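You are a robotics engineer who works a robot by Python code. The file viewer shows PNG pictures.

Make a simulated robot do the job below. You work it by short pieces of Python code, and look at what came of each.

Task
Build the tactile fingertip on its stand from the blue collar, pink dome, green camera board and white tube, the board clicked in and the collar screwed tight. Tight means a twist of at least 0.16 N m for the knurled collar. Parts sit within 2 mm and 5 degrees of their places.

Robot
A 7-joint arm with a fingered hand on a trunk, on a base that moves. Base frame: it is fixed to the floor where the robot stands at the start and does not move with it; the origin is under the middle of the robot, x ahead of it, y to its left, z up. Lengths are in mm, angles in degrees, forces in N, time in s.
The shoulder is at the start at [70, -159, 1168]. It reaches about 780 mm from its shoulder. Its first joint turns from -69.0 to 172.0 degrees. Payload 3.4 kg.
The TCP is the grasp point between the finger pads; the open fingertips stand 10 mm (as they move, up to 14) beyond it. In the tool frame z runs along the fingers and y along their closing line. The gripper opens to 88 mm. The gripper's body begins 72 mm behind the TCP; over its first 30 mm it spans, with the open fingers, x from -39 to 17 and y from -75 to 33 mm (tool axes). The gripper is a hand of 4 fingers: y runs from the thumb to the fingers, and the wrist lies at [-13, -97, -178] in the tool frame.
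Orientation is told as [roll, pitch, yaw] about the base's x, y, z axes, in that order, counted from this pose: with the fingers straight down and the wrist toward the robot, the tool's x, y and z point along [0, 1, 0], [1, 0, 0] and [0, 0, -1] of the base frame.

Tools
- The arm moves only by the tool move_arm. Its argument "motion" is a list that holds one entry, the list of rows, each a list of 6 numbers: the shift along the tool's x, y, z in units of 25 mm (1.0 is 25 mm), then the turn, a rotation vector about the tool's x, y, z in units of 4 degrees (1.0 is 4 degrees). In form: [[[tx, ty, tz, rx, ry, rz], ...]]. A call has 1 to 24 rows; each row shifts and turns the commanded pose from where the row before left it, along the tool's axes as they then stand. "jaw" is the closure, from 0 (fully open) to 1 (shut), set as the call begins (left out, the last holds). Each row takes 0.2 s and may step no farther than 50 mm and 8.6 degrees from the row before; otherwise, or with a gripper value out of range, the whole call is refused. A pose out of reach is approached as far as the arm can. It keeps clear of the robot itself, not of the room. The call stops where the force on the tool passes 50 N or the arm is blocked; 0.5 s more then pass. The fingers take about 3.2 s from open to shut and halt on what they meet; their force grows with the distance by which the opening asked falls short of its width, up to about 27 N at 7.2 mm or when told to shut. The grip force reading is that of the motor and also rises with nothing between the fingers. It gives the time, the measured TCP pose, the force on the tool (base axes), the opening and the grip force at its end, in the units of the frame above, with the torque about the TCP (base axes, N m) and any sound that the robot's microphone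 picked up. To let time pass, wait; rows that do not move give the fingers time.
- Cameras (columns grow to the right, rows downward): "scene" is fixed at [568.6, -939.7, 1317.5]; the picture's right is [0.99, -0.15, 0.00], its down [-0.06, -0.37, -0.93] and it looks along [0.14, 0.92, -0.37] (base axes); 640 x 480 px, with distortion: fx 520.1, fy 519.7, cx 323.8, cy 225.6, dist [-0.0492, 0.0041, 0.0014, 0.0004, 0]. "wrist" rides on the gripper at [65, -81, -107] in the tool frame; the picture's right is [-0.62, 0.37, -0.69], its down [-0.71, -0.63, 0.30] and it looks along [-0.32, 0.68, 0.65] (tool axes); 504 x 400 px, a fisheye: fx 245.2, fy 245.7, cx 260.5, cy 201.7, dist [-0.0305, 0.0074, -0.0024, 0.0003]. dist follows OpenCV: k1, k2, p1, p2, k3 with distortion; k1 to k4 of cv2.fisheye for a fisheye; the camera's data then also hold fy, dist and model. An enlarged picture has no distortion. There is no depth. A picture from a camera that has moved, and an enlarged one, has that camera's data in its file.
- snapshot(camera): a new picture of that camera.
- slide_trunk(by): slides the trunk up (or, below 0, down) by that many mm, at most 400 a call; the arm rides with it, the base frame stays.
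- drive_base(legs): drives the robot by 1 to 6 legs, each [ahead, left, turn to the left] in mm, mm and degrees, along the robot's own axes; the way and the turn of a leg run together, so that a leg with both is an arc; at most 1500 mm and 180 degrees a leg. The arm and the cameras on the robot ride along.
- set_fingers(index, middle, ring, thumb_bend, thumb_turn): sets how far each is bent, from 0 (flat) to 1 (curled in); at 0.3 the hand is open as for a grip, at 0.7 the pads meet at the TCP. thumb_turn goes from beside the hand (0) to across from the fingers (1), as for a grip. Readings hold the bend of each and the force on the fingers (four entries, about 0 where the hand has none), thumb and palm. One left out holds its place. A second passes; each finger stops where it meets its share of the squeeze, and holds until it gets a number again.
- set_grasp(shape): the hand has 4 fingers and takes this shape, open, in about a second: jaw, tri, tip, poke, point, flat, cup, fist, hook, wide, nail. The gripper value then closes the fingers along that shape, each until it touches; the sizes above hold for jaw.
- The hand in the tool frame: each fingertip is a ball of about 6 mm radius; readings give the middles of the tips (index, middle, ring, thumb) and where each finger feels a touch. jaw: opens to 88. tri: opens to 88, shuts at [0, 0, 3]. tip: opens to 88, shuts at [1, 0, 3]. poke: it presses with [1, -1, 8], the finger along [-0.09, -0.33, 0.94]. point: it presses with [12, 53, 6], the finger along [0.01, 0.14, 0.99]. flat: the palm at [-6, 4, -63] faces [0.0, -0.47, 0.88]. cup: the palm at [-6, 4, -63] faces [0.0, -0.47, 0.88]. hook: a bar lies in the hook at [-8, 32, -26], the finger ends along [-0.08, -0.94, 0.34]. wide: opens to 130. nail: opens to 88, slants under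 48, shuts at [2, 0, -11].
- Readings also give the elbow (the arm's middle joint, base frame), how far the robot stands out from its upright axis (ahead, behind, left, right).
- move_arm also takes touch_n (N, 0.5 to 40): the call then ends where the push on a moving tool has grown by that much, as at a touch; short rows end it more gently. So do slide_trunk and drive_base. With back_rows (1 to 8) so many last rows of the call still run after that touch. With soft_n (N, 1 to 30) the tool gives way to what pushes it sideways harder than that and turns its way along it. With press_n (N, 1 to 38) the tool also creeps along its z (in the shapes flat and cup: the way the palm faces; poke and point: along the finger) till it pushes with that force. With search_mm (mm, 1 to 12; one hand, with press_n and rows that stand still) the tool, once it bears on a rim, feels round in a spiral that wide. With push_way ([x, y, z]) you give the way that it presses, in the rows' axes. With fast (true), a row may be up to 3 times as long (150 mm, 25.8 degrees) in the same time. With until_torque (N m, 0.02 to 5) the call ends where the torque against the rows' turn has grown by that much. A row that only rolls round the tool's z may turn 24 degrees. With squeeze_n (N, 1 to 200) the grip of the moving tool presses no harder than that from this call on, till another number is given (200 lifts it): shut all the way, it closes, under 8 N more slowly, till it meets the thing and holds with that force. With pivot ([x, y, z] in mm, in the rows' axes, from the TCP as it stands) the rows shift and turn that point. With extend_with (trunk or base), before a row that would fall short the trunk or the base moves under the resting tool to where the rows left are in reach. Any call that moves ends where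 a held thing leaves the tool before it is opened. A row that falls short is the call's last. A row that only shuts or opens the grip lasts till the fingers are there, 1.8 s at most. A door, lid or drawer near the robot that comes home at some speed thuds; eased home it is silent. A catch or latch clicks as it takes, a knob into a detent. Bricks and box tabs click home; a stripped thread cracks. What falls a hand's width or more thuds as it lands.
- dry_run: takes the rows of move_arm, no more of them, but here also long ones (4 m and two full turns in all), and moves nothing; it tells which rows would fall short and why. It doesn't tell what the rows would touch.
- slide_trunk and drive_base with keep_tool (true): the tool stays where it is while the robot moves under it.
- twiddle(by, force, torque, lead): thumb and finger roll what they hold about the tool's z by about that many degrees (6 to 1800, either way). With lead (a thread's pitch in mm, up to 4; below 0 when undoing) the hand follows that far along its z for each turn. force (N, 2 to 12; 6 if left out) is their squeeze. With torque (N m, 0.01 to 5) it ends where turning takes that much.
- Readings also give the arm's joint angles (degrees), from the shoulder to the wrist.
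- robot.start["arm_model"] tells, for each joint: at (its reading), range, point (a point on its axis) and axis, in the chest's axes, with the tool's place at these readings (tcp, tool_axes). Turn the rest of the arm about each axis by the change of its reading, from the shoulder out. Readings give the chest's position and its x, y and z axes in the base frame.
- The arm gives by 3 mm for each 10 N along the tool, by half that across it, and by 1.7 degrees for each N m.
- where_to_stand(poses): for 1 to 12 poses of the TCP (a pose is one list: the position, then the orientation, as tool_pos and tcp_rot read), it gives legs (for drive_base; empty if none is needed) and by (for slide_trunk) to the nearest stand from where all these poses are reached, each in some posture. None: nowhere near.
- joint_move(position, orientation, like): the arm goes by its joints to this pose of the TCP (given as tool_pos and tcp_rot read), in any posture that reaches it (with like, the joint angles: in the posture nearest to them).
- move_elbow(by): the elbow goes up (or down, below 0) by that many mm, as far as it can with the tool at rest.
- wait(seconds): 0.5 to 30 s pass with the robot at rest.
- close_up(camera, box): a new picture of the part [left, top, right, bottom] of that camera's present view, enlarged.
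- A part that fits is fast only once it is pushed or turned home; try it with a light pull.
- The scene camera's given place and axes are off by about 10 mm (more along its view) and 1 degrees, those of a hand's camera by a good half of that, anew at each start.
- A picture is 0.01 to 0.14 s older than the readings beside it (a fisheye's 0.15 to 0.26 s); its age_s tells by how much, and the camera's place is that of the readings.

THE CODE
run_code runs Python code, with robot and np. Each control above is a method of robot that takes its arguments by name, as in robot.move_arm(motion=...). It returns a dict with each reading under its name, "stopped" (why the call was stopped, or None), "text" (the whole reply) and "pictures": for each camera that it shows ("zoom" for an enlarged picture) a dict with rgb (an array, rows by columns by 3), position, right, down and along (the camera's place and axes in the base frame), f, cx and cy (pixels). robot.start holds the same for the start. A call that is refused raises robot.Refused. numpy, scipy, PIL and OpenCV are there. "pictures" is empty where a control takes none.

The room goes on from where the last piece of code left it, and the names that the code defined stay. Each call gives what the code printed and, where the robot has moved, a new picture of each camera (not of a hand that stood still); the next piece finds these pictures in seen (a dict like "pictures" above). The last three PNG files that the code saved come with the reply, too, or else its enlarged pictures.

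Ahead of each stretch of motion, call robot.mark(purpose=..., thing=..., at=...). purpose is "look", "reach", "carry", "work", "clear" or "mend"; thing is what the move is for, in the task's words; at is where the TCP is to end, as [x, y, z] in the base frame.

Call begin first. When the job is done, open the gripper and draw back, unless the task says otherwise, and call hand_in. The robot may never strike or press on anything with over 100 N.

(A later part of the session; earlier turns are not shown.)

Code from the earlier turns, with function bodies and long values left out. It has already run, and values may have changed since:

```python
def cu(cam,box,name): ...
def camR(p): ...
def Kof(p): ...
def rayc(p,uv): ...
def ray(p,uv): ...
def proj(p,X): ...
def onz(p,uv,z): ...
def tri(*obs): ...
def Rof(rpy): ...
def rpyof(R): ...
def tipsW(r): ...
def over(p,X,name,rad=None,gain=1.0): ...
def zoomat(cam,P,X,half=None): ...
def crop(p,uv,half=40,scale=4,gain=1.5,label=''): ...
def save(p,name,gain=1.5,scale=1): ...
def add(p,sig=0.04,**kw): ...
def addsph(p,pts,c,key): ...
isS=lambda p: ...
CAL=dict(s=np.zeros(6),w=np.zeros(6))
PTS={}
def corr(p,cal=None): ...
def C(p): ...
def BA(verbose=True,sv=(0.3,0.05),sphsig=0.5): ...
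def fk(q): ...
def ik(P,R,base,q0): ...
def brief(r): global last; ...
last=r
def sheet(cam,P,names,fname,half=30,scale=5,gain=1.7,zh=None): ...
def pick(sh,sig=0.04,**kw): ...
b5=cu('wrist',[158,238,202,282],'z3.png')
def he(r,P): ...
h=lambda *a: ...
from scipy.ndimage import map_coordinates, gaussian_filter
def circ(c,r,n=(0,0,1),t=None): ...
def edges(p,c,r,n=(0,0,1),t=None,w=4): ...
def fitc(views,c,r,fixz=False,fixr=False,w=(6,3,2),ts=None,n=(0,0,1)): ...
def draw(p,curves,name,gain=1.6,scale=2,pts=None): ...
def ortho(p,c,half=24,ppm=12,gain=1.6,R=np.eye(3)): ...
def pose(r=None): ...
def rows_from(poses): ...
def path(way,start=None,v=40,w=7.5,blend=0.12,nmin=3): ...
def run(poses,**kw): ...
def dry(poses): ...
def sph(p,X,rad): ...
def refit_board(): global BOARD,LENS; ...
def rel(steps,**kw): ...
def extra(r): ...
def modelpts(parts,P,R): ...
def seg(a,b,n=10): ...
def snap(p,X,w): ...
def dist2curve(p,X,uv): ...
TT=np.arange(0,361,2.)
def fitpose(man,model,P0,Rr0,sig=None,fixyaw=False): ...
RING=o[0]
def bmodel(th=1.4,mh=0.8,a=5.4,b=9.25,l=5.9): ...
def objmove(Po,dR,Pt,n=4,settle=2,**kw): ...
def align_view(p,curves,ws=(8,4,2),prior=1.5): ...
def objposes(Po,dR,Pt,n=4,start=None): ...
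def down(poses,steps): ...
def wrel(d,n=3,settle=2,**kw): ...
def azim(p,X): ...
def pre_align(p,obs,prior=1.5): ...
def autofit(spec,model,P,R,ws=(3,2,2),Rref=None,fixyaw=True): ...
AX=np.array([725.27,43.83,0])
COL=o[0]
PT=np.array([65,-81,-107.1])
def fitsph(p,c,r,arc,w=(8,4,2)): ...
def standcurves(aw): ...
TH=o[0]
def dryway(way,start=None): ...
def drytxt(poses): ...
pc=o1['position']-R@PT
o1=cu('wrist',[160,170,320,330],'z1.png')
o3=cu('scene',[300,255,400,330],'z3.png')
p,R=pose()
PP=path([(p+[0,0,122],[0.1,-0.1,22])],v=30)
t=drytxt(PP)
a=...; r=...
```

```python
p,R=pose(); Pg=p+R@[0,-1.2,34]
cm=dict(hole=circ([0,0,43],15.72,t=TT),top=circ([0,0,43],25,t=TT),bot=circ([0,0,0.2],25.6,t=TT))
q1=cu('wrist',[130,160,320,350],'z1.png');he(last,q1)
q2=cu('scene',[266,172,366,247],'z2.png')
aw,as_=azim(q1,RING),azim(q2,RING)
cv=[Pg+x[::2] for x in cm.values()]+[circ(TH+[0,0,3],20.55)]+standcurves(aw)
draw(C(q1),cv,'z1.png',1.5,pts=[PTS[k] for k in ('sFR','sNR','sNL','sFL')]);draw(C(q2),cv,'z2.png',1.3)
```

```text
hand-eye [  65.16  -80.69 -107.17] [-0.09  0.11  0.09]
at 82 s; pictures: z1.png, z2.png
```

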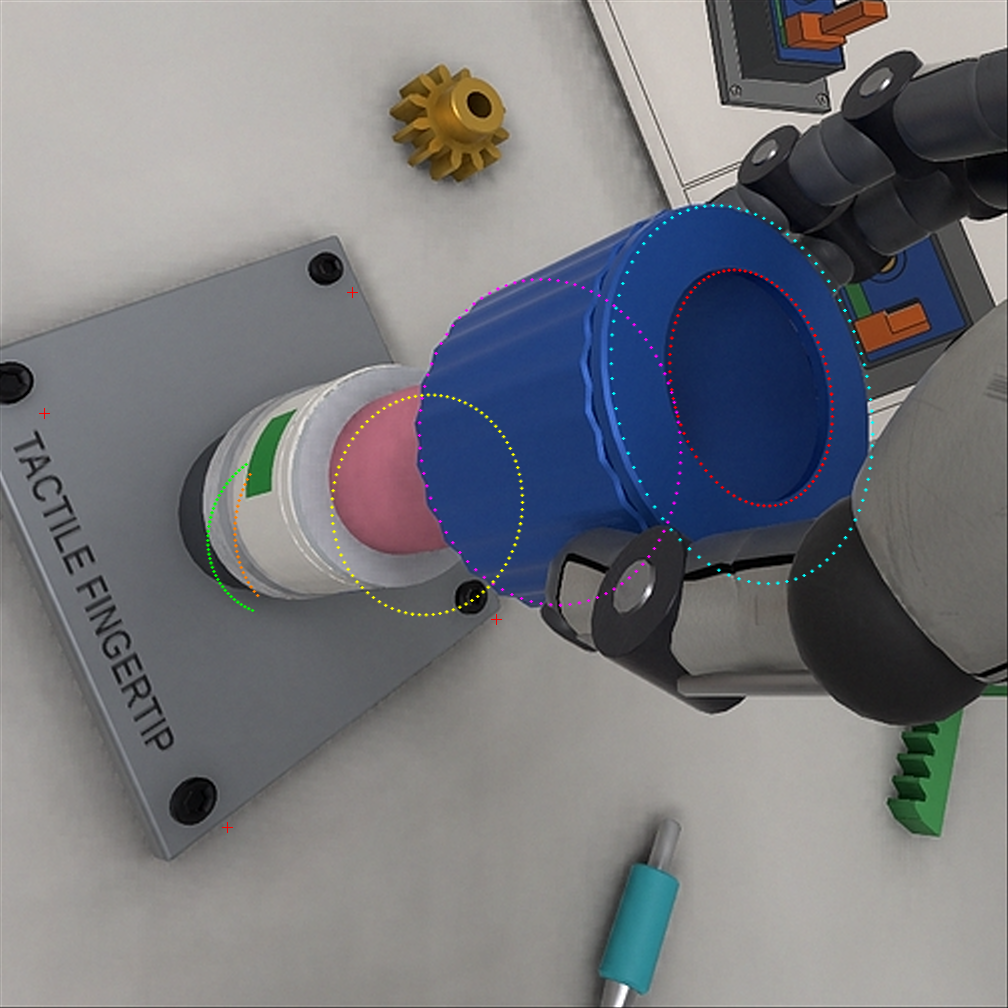

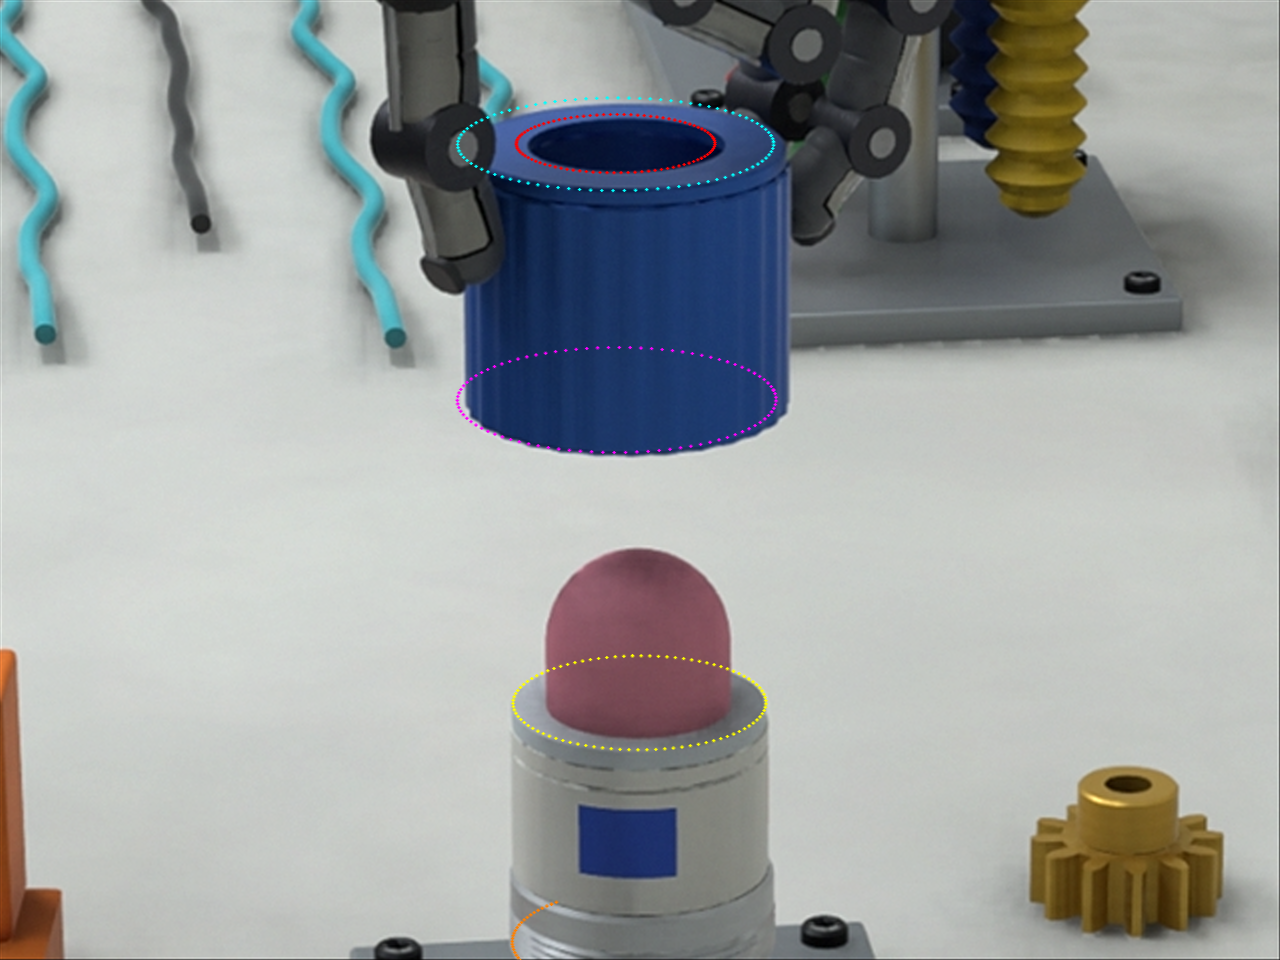

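```python
r=robot.wait(seconds=1.0); brief(r)
p,R=pose(); Pg=p+R@[0,-1.2,34]
q1=cu('wrist',[130,160,320,350],'z1.png');he(last,q1)
q2=cu('scene',[266,172,366,247],'z2.png')
cv=[Pg+x[::2] for x in cm.values()]+[circ(TH+[0,0,3],20.55)]+standcurves(aw)
draw(C(q1),cv,'z1.png',1.5,pts=[PTS[k] for k in ('sFR','sNR','sNL','sFL','gear')]);draw(C(q2),cv,'z2.png',1.3)
```

```text
{'stopped': None, 'clock': 83.0, 'tool_pos': [722.6, 48.3, 1007.6], 'tcp_rot': [0.0, 0.0, 22.6], 'ft_force': [-0.3, 0.0, -1.1], 'torque': [-0.03, 0.02, 0.02], 'finger_gap': 43.0, 'finger_force': 12.1, 'joint angles': [107.4, 60.5, 74.0, 125.9, 68.6, 58.0, -129.6], 'robot x, y, heading': [259.6, 142.1, -0.3], 'chest position': [259.1, 140.7, 1167.9]}
hand-eye [  64.64  -79.57 -106.3 ] [-0.24  0.1   0.18]
at 83 s; pictures: scene, wrist, z1.png, z2.png
```

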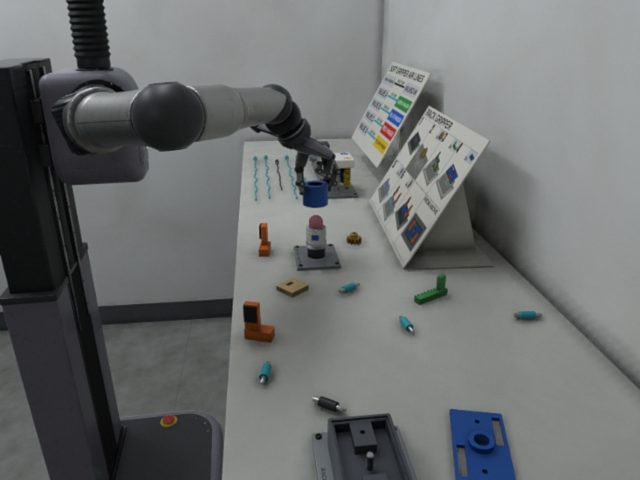

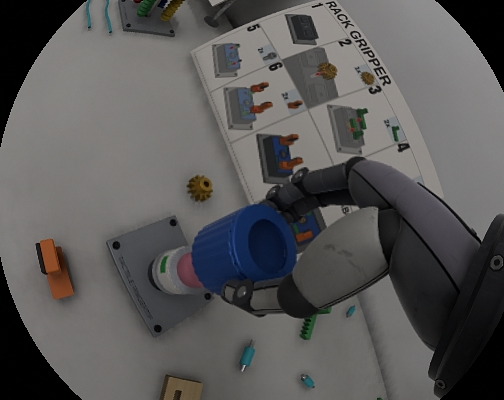

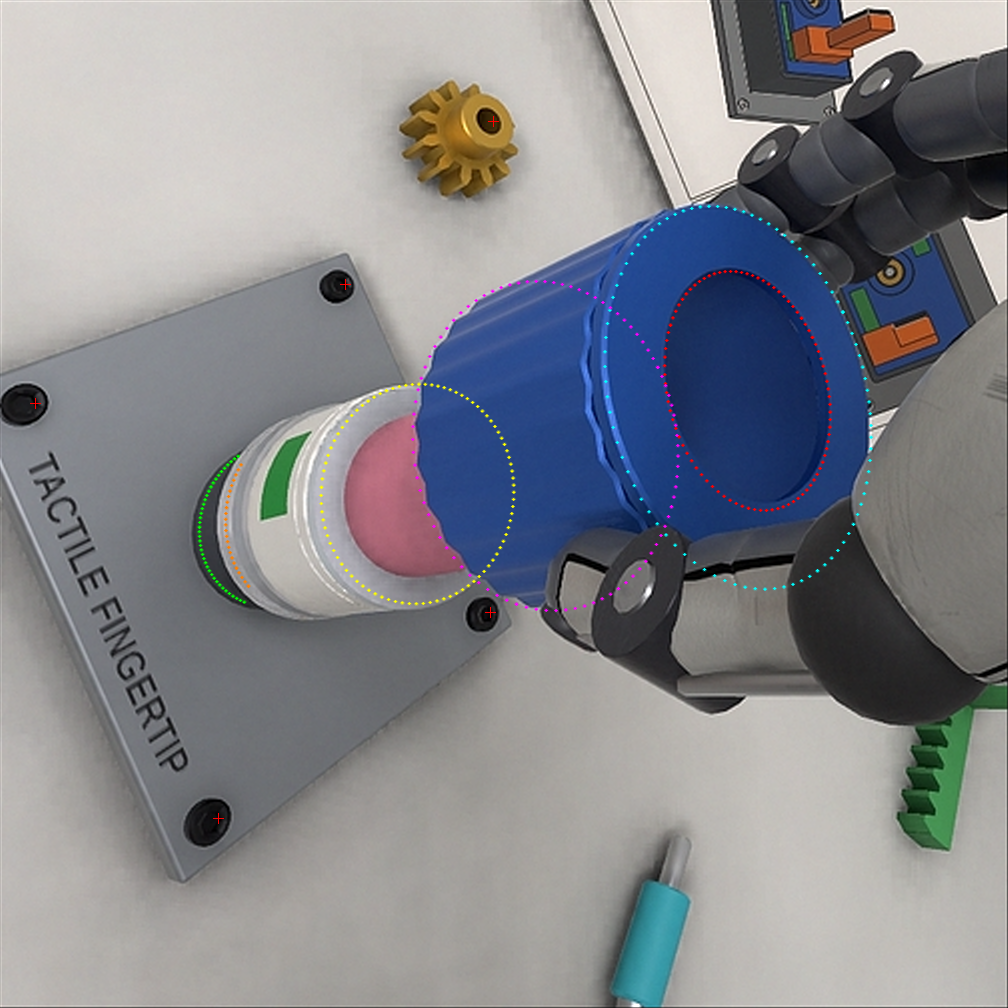

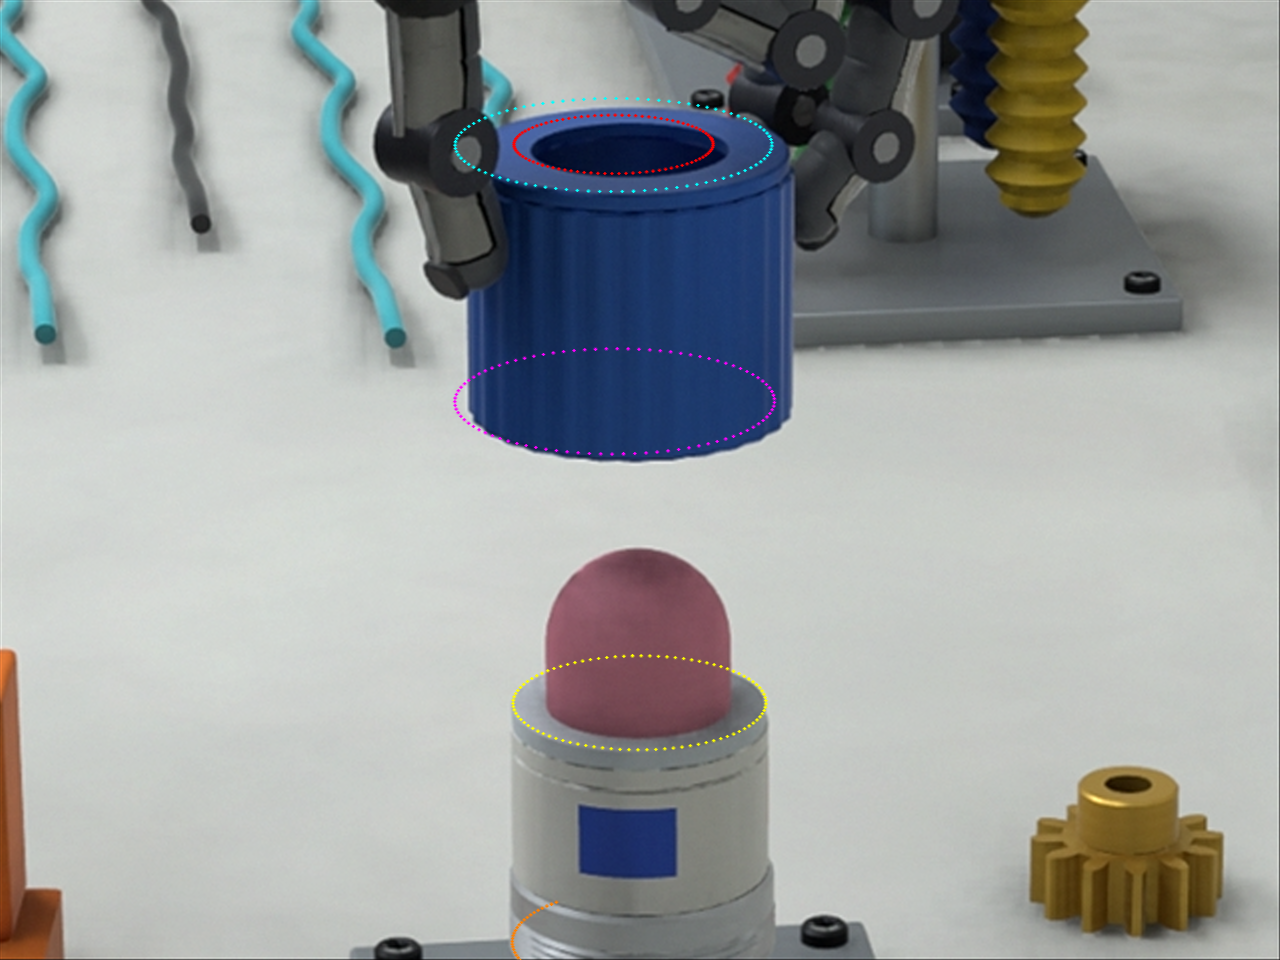

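```python
pre_align(q1,[(PTS['sFR'],h(340,285)),(PTS['sNR'],h(486,614)),(PTS['sNL'],h(211,821)),(PTS['sFL'],h(28,402)),(PTS['gear'],h(489,121))],prior=3)
spec=[(q1,'hole',(aw-90,aw+90)),(q1,'hole',(aw+100,aw+260)),(q1,'top',(aw+170,aw+280)),(q1,'bot',(aw-70,aw+70)),(q2,'hole',(as_-90,as_+90)),(q2,'hole',(as_+100,as_+260)),(q2,'top',(as_+130,as_+220)),(q2,'bot',(as_-80,as_+80))]
Pc,Rc=autofit(spec,cm,Pg+[2.3,-1,-0.8],np.eye(3),ws=(4,3,2));print('rel',Pc-TH)
cv=[Pc+x[::2]@Rc.T for x in cm.values()]+[circ(TH+[0,0,3],20.55)]+standcurves(aw)
draw(C(q1),cv,'z1.png',1.8,1.5,pts=[PTS[k] for k in ('sFR','sNR','sNL','sFL','gear')]);draw(C(q2),cv,'z2.png',1.5,1.5)
# inner radius of the collar from the earlier view down its hole
print('inner',np.linalg.norm(onz(C(b5),[(270,169),(296,197),(311,240),(305,285)],850.5)[:,:2]-COL[:2],axis=1))
```

```text
pre [ 1.15 -0.41  0.09]
pose [723.95  46.75 972.48  -1.29   0.31   0.  ] sd [0.04 0.04 0.02 0.06 0.06 0.05] rms 0.53
rel [-0.72  3.24 52.27]
inner [22.55 22.45 22.85 23.08]
at 83 s; pictures: z1.png, z2.png
```

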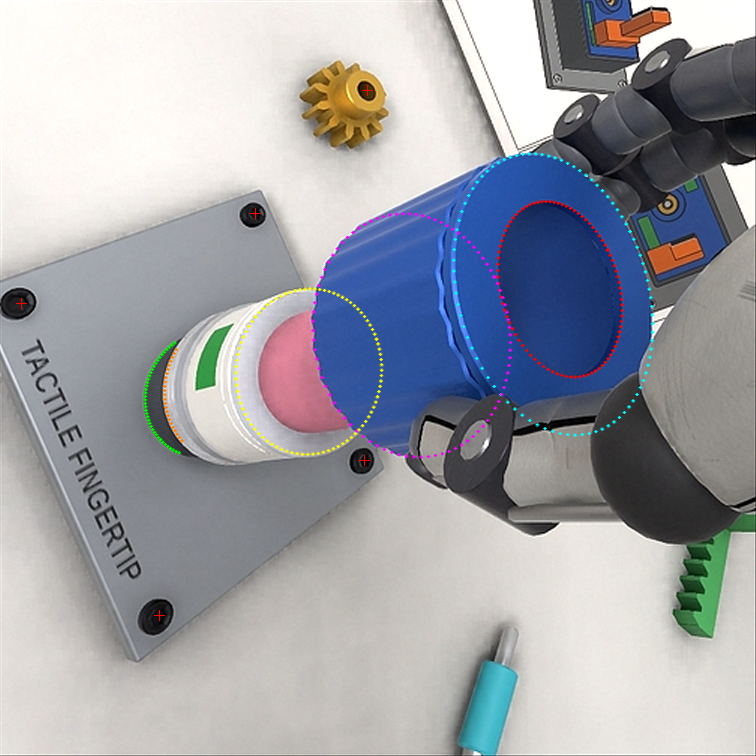

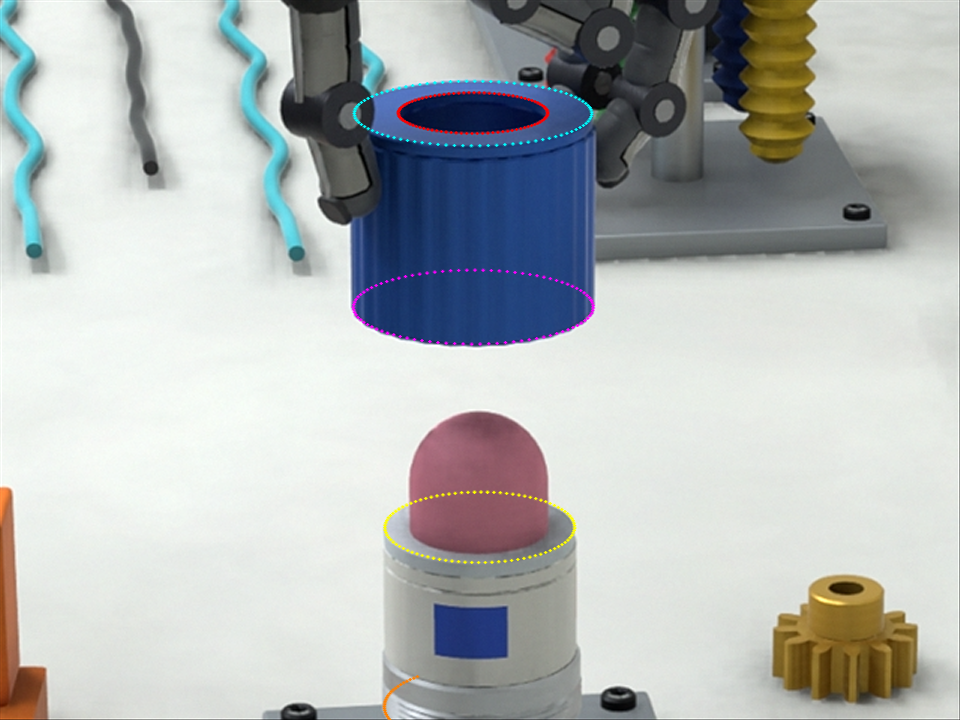

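```python
PP=objposes(Pc,[1.3,-0.3,0],[724.95,43.7,972.48],n=3)
dz=np.cumsum([0,4,9,11]); PP=[(a-[0,0,d],b) for (a,b),d in zip(PP,dz)]
PP=down(PP,[10,6,2.5,0,0])
r=run(PP); extra(r)
```

```text
{'stopped': None, 'clock': 84.7, 'tool_pos': [724.1, 43.6, 963.8], 'tcp_rot': [1.0, -0.6, 22.5], 'ft_force': [0.0, 0.1, -0.5], 'torque': [-0.03, 0.0, -0.01], 'finger_gap': 43.5, 'finger_force': 12.2, 'joint angles': [102.8, 61.3, 70.2, 125.7, 60.8, 52.5, -126.7], 'robot x, y, heading': [259.6, 142.1, -0.3], 'chest position': [259.1, 140.4, 1167.9]}
mean force: [0.3, 0.35, -0.74]
bend: [0.51, 0.51, 1.0, 0.5, 1.0]
finger forces: [5.8, 5.9, 0.1, 0.0, 11.7, 0.0]
fingertips: [[7.8, 26.8, 3.2], [-7.8, 27.2, 3.2], [-21.5, -3.4, -55.5], [-0.5, -30.7, 3.4]]
touch: [[6.9, 23.2, 3.1], [-6.5, 23.7, 3.0], -, [-1.0, -27.2, 2.4]]
joints allow a turn about the tool's z of: [320.0, -20.0]
at 85 s; pictures: scene, wrist
```

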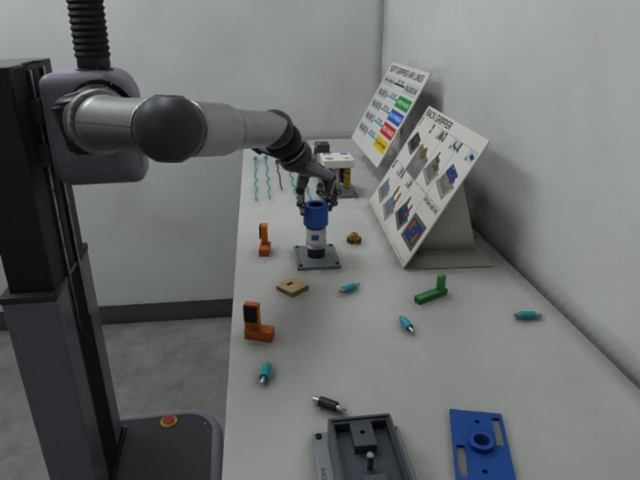

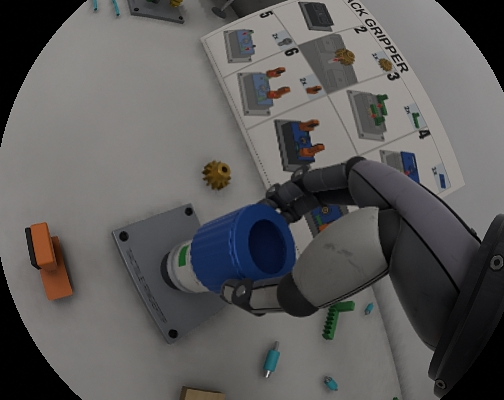

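```python
vprev=CAL['v'][tuple(q1['position'])].copy(); Cq=C(q1); Pcam=camR(Cq).T@(Pc-Cq['position']); Rcam=camR(Cq).T@Rc
def look_collar(vprev,ws=(8,4,2)):
    global q1,q2,aw
    q1=robot.close_up(camera='wrist',box=[130,160,320,350])['pictures']['zoom']
    q2=robot.close_up(camera='scene',box=[276,198,356,258])['pictures']['zoom']
    CAL['v'][tuple(q1['position'])]=vprev.copy(); aw=azim(q1,RING)
    align_view(q1,standcurves(aw),ws=ws)
    Cq=C(q1); return Cq['position']+camR(Cq)@Pcam, camR(Cq)@Rcam
Pg,Rg=look_collar(vprev);print('by wrist',Pg)
spec=[(q1,'hole',(aw-90,aw+90)),(q1,'hole',(aw+100,aw+260)),(q1,'top',(aw+170,aw+280)),(q1,'bot',(aw-70,aw+70)),(q2,'hole',(as_-90,as_+90)),(q2,'hole',(as_+100,as_+260)),(q2,'top',(as_+130,as_+220)),(q2,'bot',(as_-80,as_+80))]
Pc,Rc=autofit(spec,cm,Pg,np.eye(3),ws=(5,3,2));print('rel',Pc-TH)
cv=[Pc+x[::2]@Rc.T for x in cm.values()]+[circ(TH+[0,0,3],20.55)]+standcurves(aw)
draw(C(q1),cv,'z1.png',1.8,1.5,pts=[PTS[k] for k in ('sFR','sNR','sNL','sFL','gear')]);draw(C(q2),cv,'z2.png',1.5,1.5)
```

```text
view shift [1.71 0.47 0.76] med 0.21
by wrist [725.32  43.55 929.73]
pose [724.62  45.11 929.98   1.89   0.36   0.  ] sd [0.05 0.05 0.02 0.07 0.07 0.06] rms 0.62
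rel [-0.05  1.6   9.77]
at 85 s; pictures: z1.png, z2.png
```

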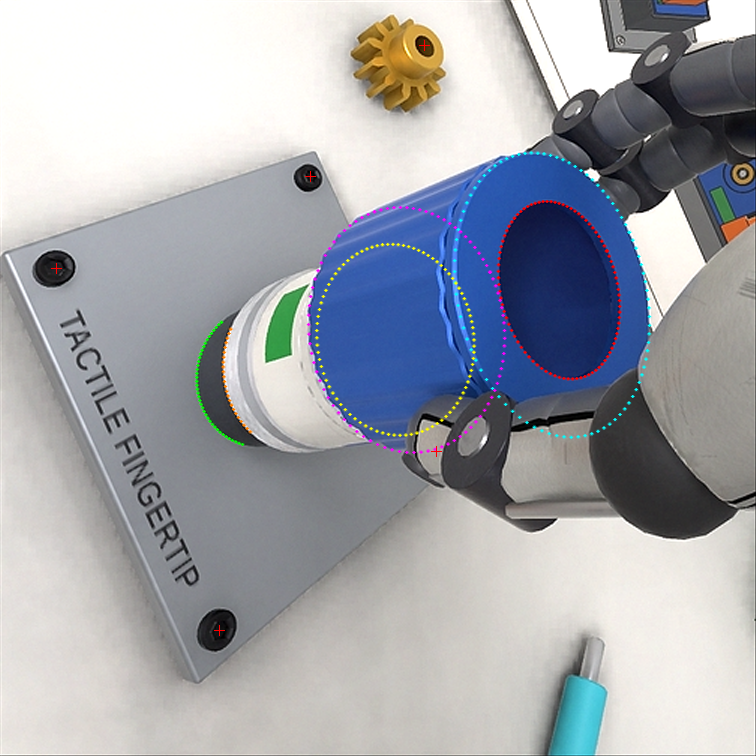

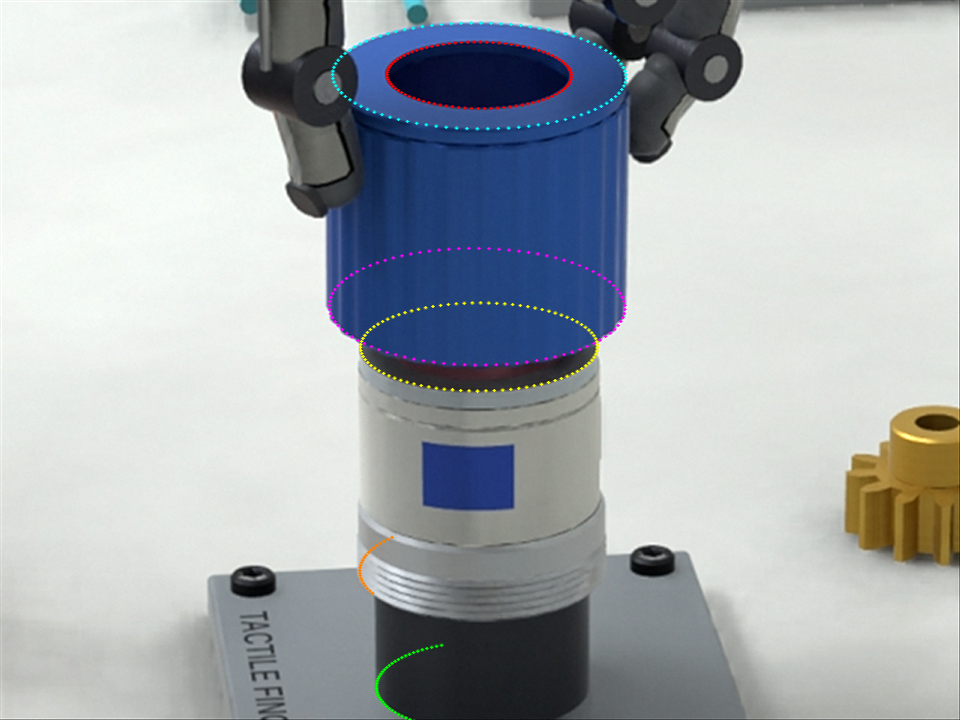

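```python
PP=down(objposes(Pc,[-1.4,0,0],[725.05,43.85,927.5],n=2),[2,2,2,3,4,4,4,4,3,3,2,2,1.5,1.5,1.5,1.5,1.5,1.5,1.5])
r=run(PP,touch_n=3); extra(r)
q1=cu('wrist',[130,160,320,350],'z1.png');save(q1,'z1.png',1.8,1.5)
q2=cu('scene',[281,205,351,258],'z2.png')
p,R=pose()
draw(C(q2),[AX+[0,0,p[2]-34]+x[::2] for x in cm.values()],'z2.png',1.5,2)
```

```text
{'stopped': "stopped in row 20: the force on the tool changed by as much as was asked; the commanded pose now lies on the row's line, as far along as the tool got", 'clock': 89.2, 'tool_pos': [724.4, 43.9, 922.7], 'tcp_rot': [-0.1, -0.6, 22.3], 'ft_force': [-2.5, -1.1, 0.1], 'torque': [-0.01, 0.01, -0.06], 'finger_gap': 43.5, 'finger_force': 12.7, 'joint angles': [98.3, 59.3, 66.8, 124.1, 52.0, 49.6, -122.1], 'robot x, y, heading': [259.5, 142.1, -0.3], 'chest position': [258.6, 140.4, 1167.9]}
bend: [0.51, 0.51, 1.0, 0.48, 1.0]
finger forces: [5.1, 5.2, 0.0, 0.0, 11.8, 0.1]
fingertips: [[7.8, 26.8, 3.2], [-7.6, 27.1, 3.6], [-21.5, -3.4, -55.5], [-0.5, -30.7, 3.4]]
touch: [[7.9, 22.9, 2.8], [-6.5, 23.8, 3.7], -, [-0.2, -27.3, 2.8]]
joints allow a turn about the tool's z of: [320.0, -20.0]
stopped in row 20: the force on the tool changed by as much as was asked; the commanded pose now lies on the row's line, as far along as the tool got
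at 89 s; pictures: scene, wrist, z1.png, z2.png
```

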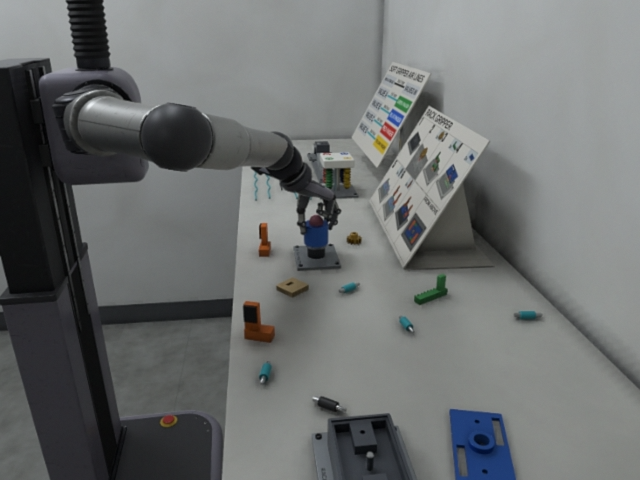

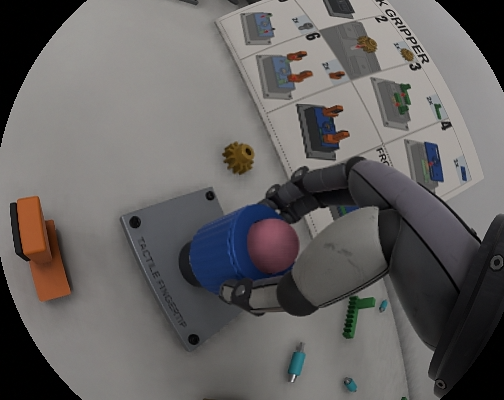

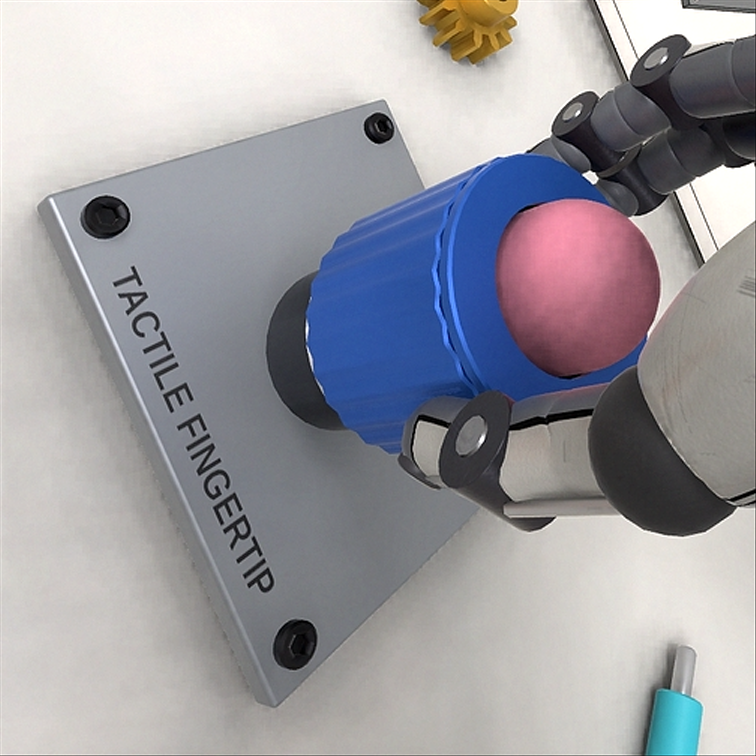

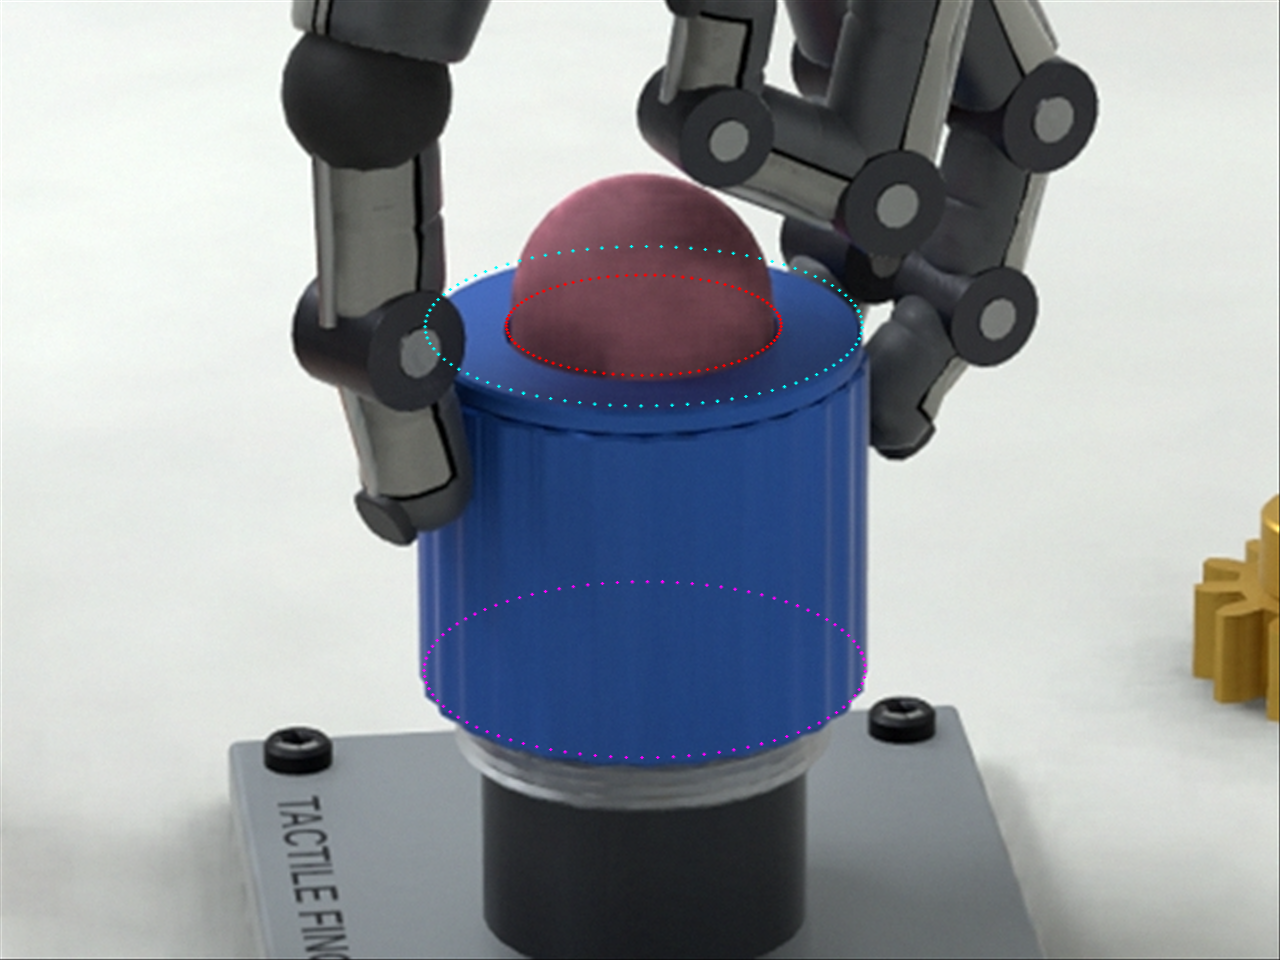

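```python
def collar_z(zg,show='z2.png'):
    q=robot.close_up(camera='scene',box=[281,205,351,258])['pictures']['zoom']; p=C(q)
    X=circ(AX+[0,0,zg+0.2],25.6,t=np.arange(as_-40,as_+41,1.5))
    u=proj(p,X); im=p['rgb'].astype(float); blue=(im[...,2]-im[...,0])/(im.sum(2)+20); zs=[]
    sc=np.linalg.norm(proj(p,X[:1]+[0,0,1])-u[:1])
    for a in u:
        s=np.arange(-18,18,0.25); v=map_coordinates(blue,[a[1]+s,np.full(len(s),a[0])],order=1)
        i=np.where((v[:-1]>0.2)&(v[1:]<=0.2))[0]
        if len(i): zs.append(zg-s[i[0]]/sc)
    z=float(np.median(zs)); print('collar rim z',round(z,2),'n',len(zs),'left/right',np.round([np.median(zs[:15]),np.median(zs[-15:])],2))
    if show: draw(p,[AX+[0,0,z]+x[::2] for x in cm.values()],show,1.5,1.5)
    return z
cz=collar_z(888,None)
PIV=[0.1,-1.3,0]
rows=[[0,0,0,0,0,a/4] for a in [6,10]+[13]*16+[10,6]]
t=robot.dry_run(motion=[rows])['text'];print(t)
if t.startswith('every'):
    robot.mark(purpose='work',thing='blue collar',at=[725.3,43.8,918])
    r=robot.move_arm(motion=[rows],press_n=3,until_torque=0.18,pivot=PIV); brief(r); extra(r)
    cz=collar_z(cz-0.7)
    q1=cu('wrist',[130,160,320,350],'z1.png');save(q1,'z1.png',1.8,1.5)
```

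```text
collar rim z 887.75 n 54 left/right [887.69 887.88]
every row is in reach
fingertips at the last pose, as now bent (base frame): [[700.0, 53.0, 918.0], [709.0, 67.0, 917.0], [741.0, 60.0, 977.0], [750.0, 25.0, 919.0]]
{'stopped': None, 'clock': 93.7, 'tool_pos': [722.1, 43.9, 921.9], 'tcp_rot': [-0.1, 0.4, 142.6], 'ft_force': [-1.3, -0.7, 2.7], 'torque': [0.05, 0.08, 0.06], 'finger_gap': 43.0, 'finger_force': 11.9, 'joint angles': [81.9, 37.6, 89.8, 77.2, 120.4, 92.4, 75.7], 'robot x, y, heading': [259.6, 142.1, -0.3], 'chest position': [259.1, 140.3, 1167.9]}
bend: [0.51, 0.51, 1.0, 0.5, 0.99]
finger forces: [6.2, 6.1, 0.0, 0.1, 11.4, 0.1]
fingertips: [[7.9, 26.9, 2.8], [-6.5, 26.7, 3.9], [-21.5, -3.4, -55.5], [1.5, -31.2, 2.9]]
touch: [[7.4, 23.7, 2.3], [-7.3, 23.2, 3.3], -, [-0.4, -26.9, 1.9]]
joints allow a turn about the tool's z of: [80.0, -260.0]
collar rim z 886.74 n 54 left/right [886.74 886.86]
at 94 s; pictures: scene, wrist, z2.png, z1.png
```

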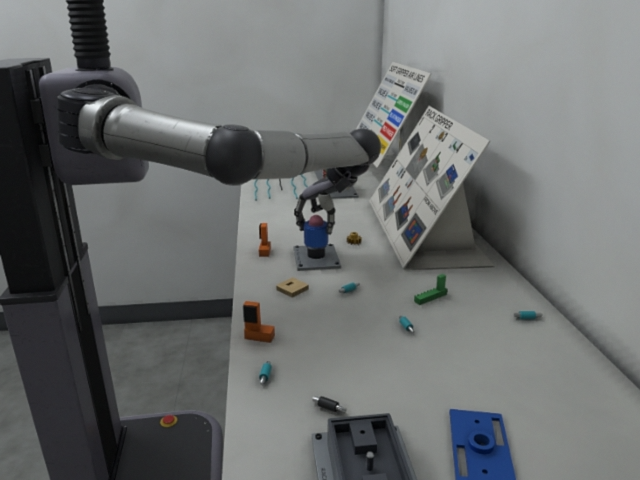

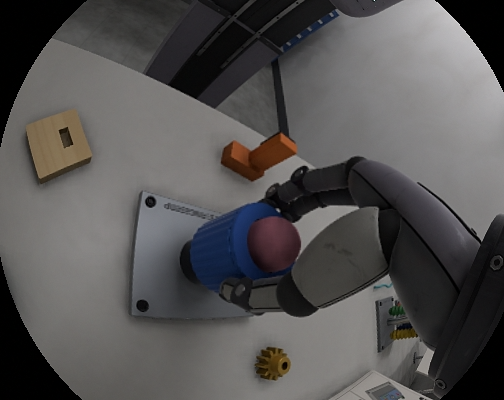

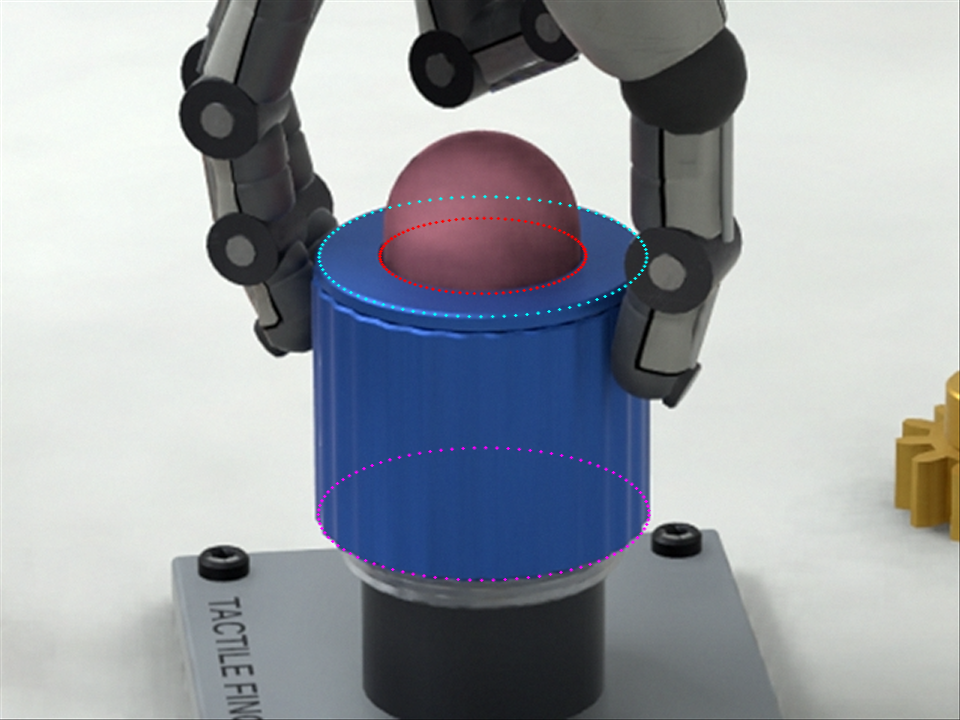

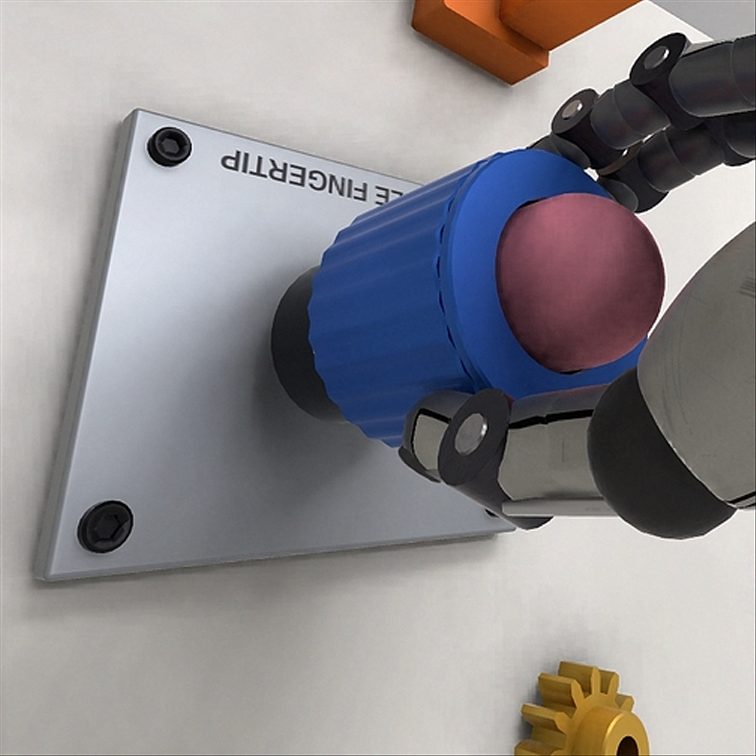

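```python
def prof(total,vmax,ramp=(5,10)):
    body=total-2*sum(ramp); n=int(np.ceil(body/vmax)); return list(ramp)+[body/n]*n+list(ramp[::-1])
def back(total,zt,squeeze=12):
    r=robot.move_arm(motion=[[[0]*6]],jaw=0.24)
    rows=[[0,0,0,0,0,-a/4] for a in prof(total,17,(6,12))]
    dz=float(np.clip(r['tool_pos'][2]-zt,-4,2)); rows[0][2]=dz/25
    t=robot.dry_run(motion=[rows])['text']
    if not t.startswith('every'): print(t); return False
    r=robot.move_arm(motion=[rows],pivot=PIV); brief(r)
    if r['stopped'] or 'out of reach' in r['text']: extra(r); return False
    p,R=pose(); off=(p+R@PIV-AX)[:2]; print('offset',off)
    if np.linalg.norm(off)>4: return False
    r=robot.move_arm(motion=[[[0]*6]],jaw=1,squeeze_n=squeeze); brief(r); print(r['finger forces'],r['fingertips'])
    return True
def stroke(total,tq=0.18,vmax=13):
    rows=[[0,0,0,0,0,a/4] for a in prof(total,vmax,(6,10))]
    t=robot.dry_run(motion=[rows])['text']
    if not t.startswith('every'): print(t); return None
    r=robot.move_arm(motion=[rows],press_n=3,until_torque=tq,pivot=PIV); brief(r); extra(r); return r
if back(240,922.3):
    collar_z(cz,None)
    r=stroke(270); cz=collar_z(cz-1.1)
```

```text
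{'stopped': None, 'clock': 99.0, 'tool_pos': [726.2, 44.4, 923.5], 'tcp_rot': [-0.1, -0.3, 22.3], 'ft_force': [0.0, -0.1, -0.8], 'torque': [0.03, 0.0, 0.03], 'finger_gap': 65.9, 'finger_force': 0.2, 'joint angles': [128.0, 42.6, 31.2, 124.1, 47.8, 31.3, -98.5], 'robot x, y, heading': [259.6, 142.1, -0.3], 'chest position': [260.2, 142.7, 1168.8]}
offset [-0.31  0.17]
{'stopped': None, 'clock': 100.8, 'tool_pos': [726.1, 44.3, 923.2], 'tcp_rot': [-0.1, -0.3, 22.3], 'ft_force': [-1.1, 0.3, 0.1], 'torque': [0.01, 0.04, 0.03], 'finger_gap': 43.9, 'finger_force': 12.0, 'joint angles': [127.9, 42.6, 31.2, 124.1, 47.8, 31.2, -98.6], 'robot x, y, heading': [259.6, 142.1, -0.3], 'chest position': [260.3, 142.6, 1168.8]}
[5.8, 5.9, 0.0, 0.0, 11.6, 0.1] [[7.5, 25.5, 2.7], [-7.0, 25.3, 3.8], [-20.6, -6.5, -51.2], [0.2, -31.2, 3.4]]
collar rim z 886.8 n 54 left/right [886.8  886.86]
{'stopped': None, 'clock': 105.9, 'tool_pos': [723.2, 45.0, 921.7], 'tcp_rot': [-0.3, 0.2, 112.4], 'ft_force': [-1.5, -0.1, 1.6], 'torque': [0.05, 0.02, 0.04], 'finger_gap': 43.1, 'finger_force': 12.3, 'joint angles': [106.7, 41.9, 52.9, 88.9, 145.4, 60.0, 87.2], 'robot x, y, heading': [259.6, 142.2, -0.3], 'chest position': [259.8, 142.5, 1168.8]}
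bend: [0.51, 0.52, 1.0, 0.51, 1.0]
finger forces: [6.1, 6.1, 0.0, 0.1, 11.4, 0.0]
fingertips: [[8.1, 26.0, 2.5], [-7.0, 25.3, 3.8], [-21.9, -3.6, -55.3], [0.2, -31.0, 2.5]]
touch: [[5.6, 22.8, 3.1], [-5.7, 23.1, 3.0], -, [-0.1, -28.1, 1.6]]
joints allow a turn about the tool's z of: [90.0, -360.0]
collar rim z 885.64 n 54 left/right [885.64 885.83]
at 106 s; pictures: scene, wrist, z2.png
```

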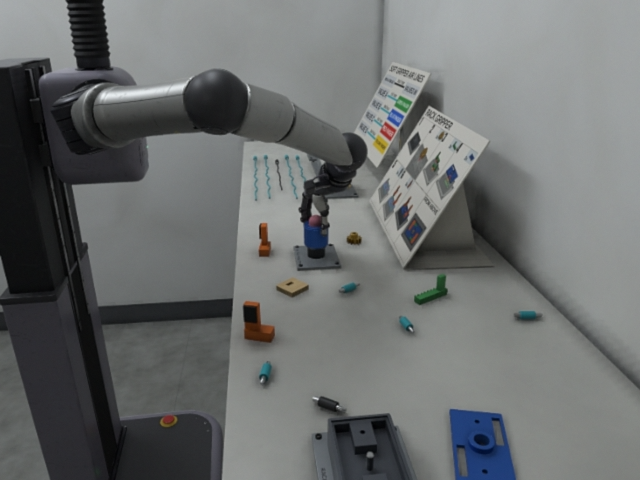

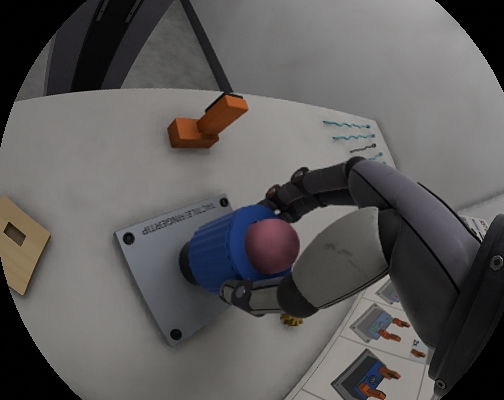

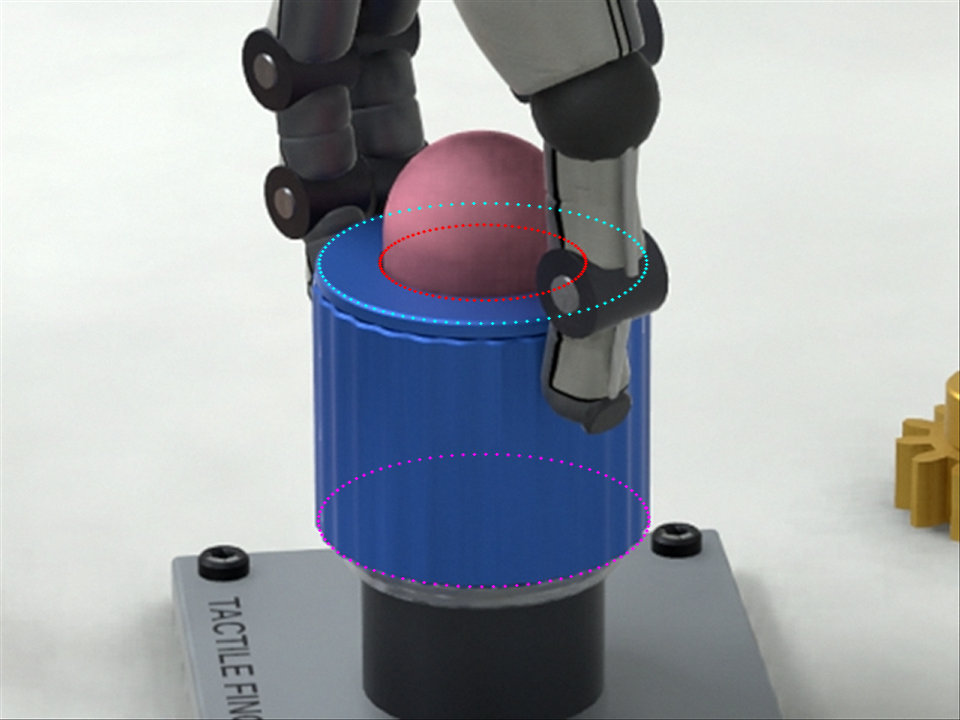

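```python
PIV=[0.2,-1.7,0]
if back(300,921.5,10):
    r=stroke(300,0.14,13.5); cz=collar_z(cz-1.2)
```

```text
{'stopped': None, 'clock': 111.6, 'tool_pos': [726.0, 44.3, 921.7], 'tcp_rot': [-0.5, -0.1, 52.6], 'ft_force': [-0.3, -0.5, -0.3], 'torque': [-0.02, 0.0, 0.0], 'finger_gap': 66.2, 'finger_force': 0.1, 'joint angles': [135.5, 26.9, 13.2, 115.2, 49.0, -6.7, -114.9], 'robot x, y, heading': [259.6, 142.1, -0.3], 'chest position': [260.0, 141.7, 1170.5]}
offset [-0.46 -0.76]
{'stopped': None, 'clock': 113.6, 'tool_pos': [725.6, 44.7, 921.3], 'tcp_rot': [-0.6, 0.0, 52.4], 'ft_force': [-0.5, -0.4, -0.6], 'torque': [0.03, 0.0, 0.02], 'finger_gap': 44.3, 'finger_force': 9.9, 'joint angles': [135.5, 26.9, 13.3, 115.2, 48.9, -6.6, -114.8], 'robot x, y, heading': [259.6, 142.1, -0.3], 'chest position': [260.0, 141.5, 1170.5]}
[4.4, 4.6, 0.0, 0.0, 9.4, 0.0] [[7.1, 25.4, 2.5], [-7.1, 26.7, 2.5], [-20.5, -5.7, -49.9], [-0.2, -31.8, 1.3]]
{'stopped': None, 'clock': 118.9, 'tool_pos': [723.1, 46.3, 919.8], 'tcp_rot': [-0.1, -0.1, 112.5], 'ft_force': [0.4, 0.5, 3.2], 'torque': [0.01, -0.02, 0.04], 'finger_gap': 44.0, 'finger_force': 10.0, 'joint angles': [105.9, 41.6, 53.2, 88.3, 145.5, 60.1, 86.9], 'robot x, y, heading': [259.6, 142.1, -0.3], 'chest position': [259.7, 141.5, 1170.5]}
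bend: [0.52, 0.52, 1.0, 0.51, 0.99]
finger forces: [4.8, 5.2, 0.0, 0.0, 9.2, 0.0]
fingertips: [[7.1, 25.4, 2.5], [-7.1, 26.7, 2.5], [-20.9, -2.8, -55.2], [1.2, -31.2, 2.4]]
touch: [[5.7, 23.1, 1.9], [-7.5, 21.7, 2.8], -, [0.6, -28.0, 2.0]]
joints allow a turn about the tool's z of: [90.0, -360.0]
collar rim z 884.38 n 54 left/right [884.31 884.5 ]
at 119 s; pictures: scene, wrist, z2.png
```

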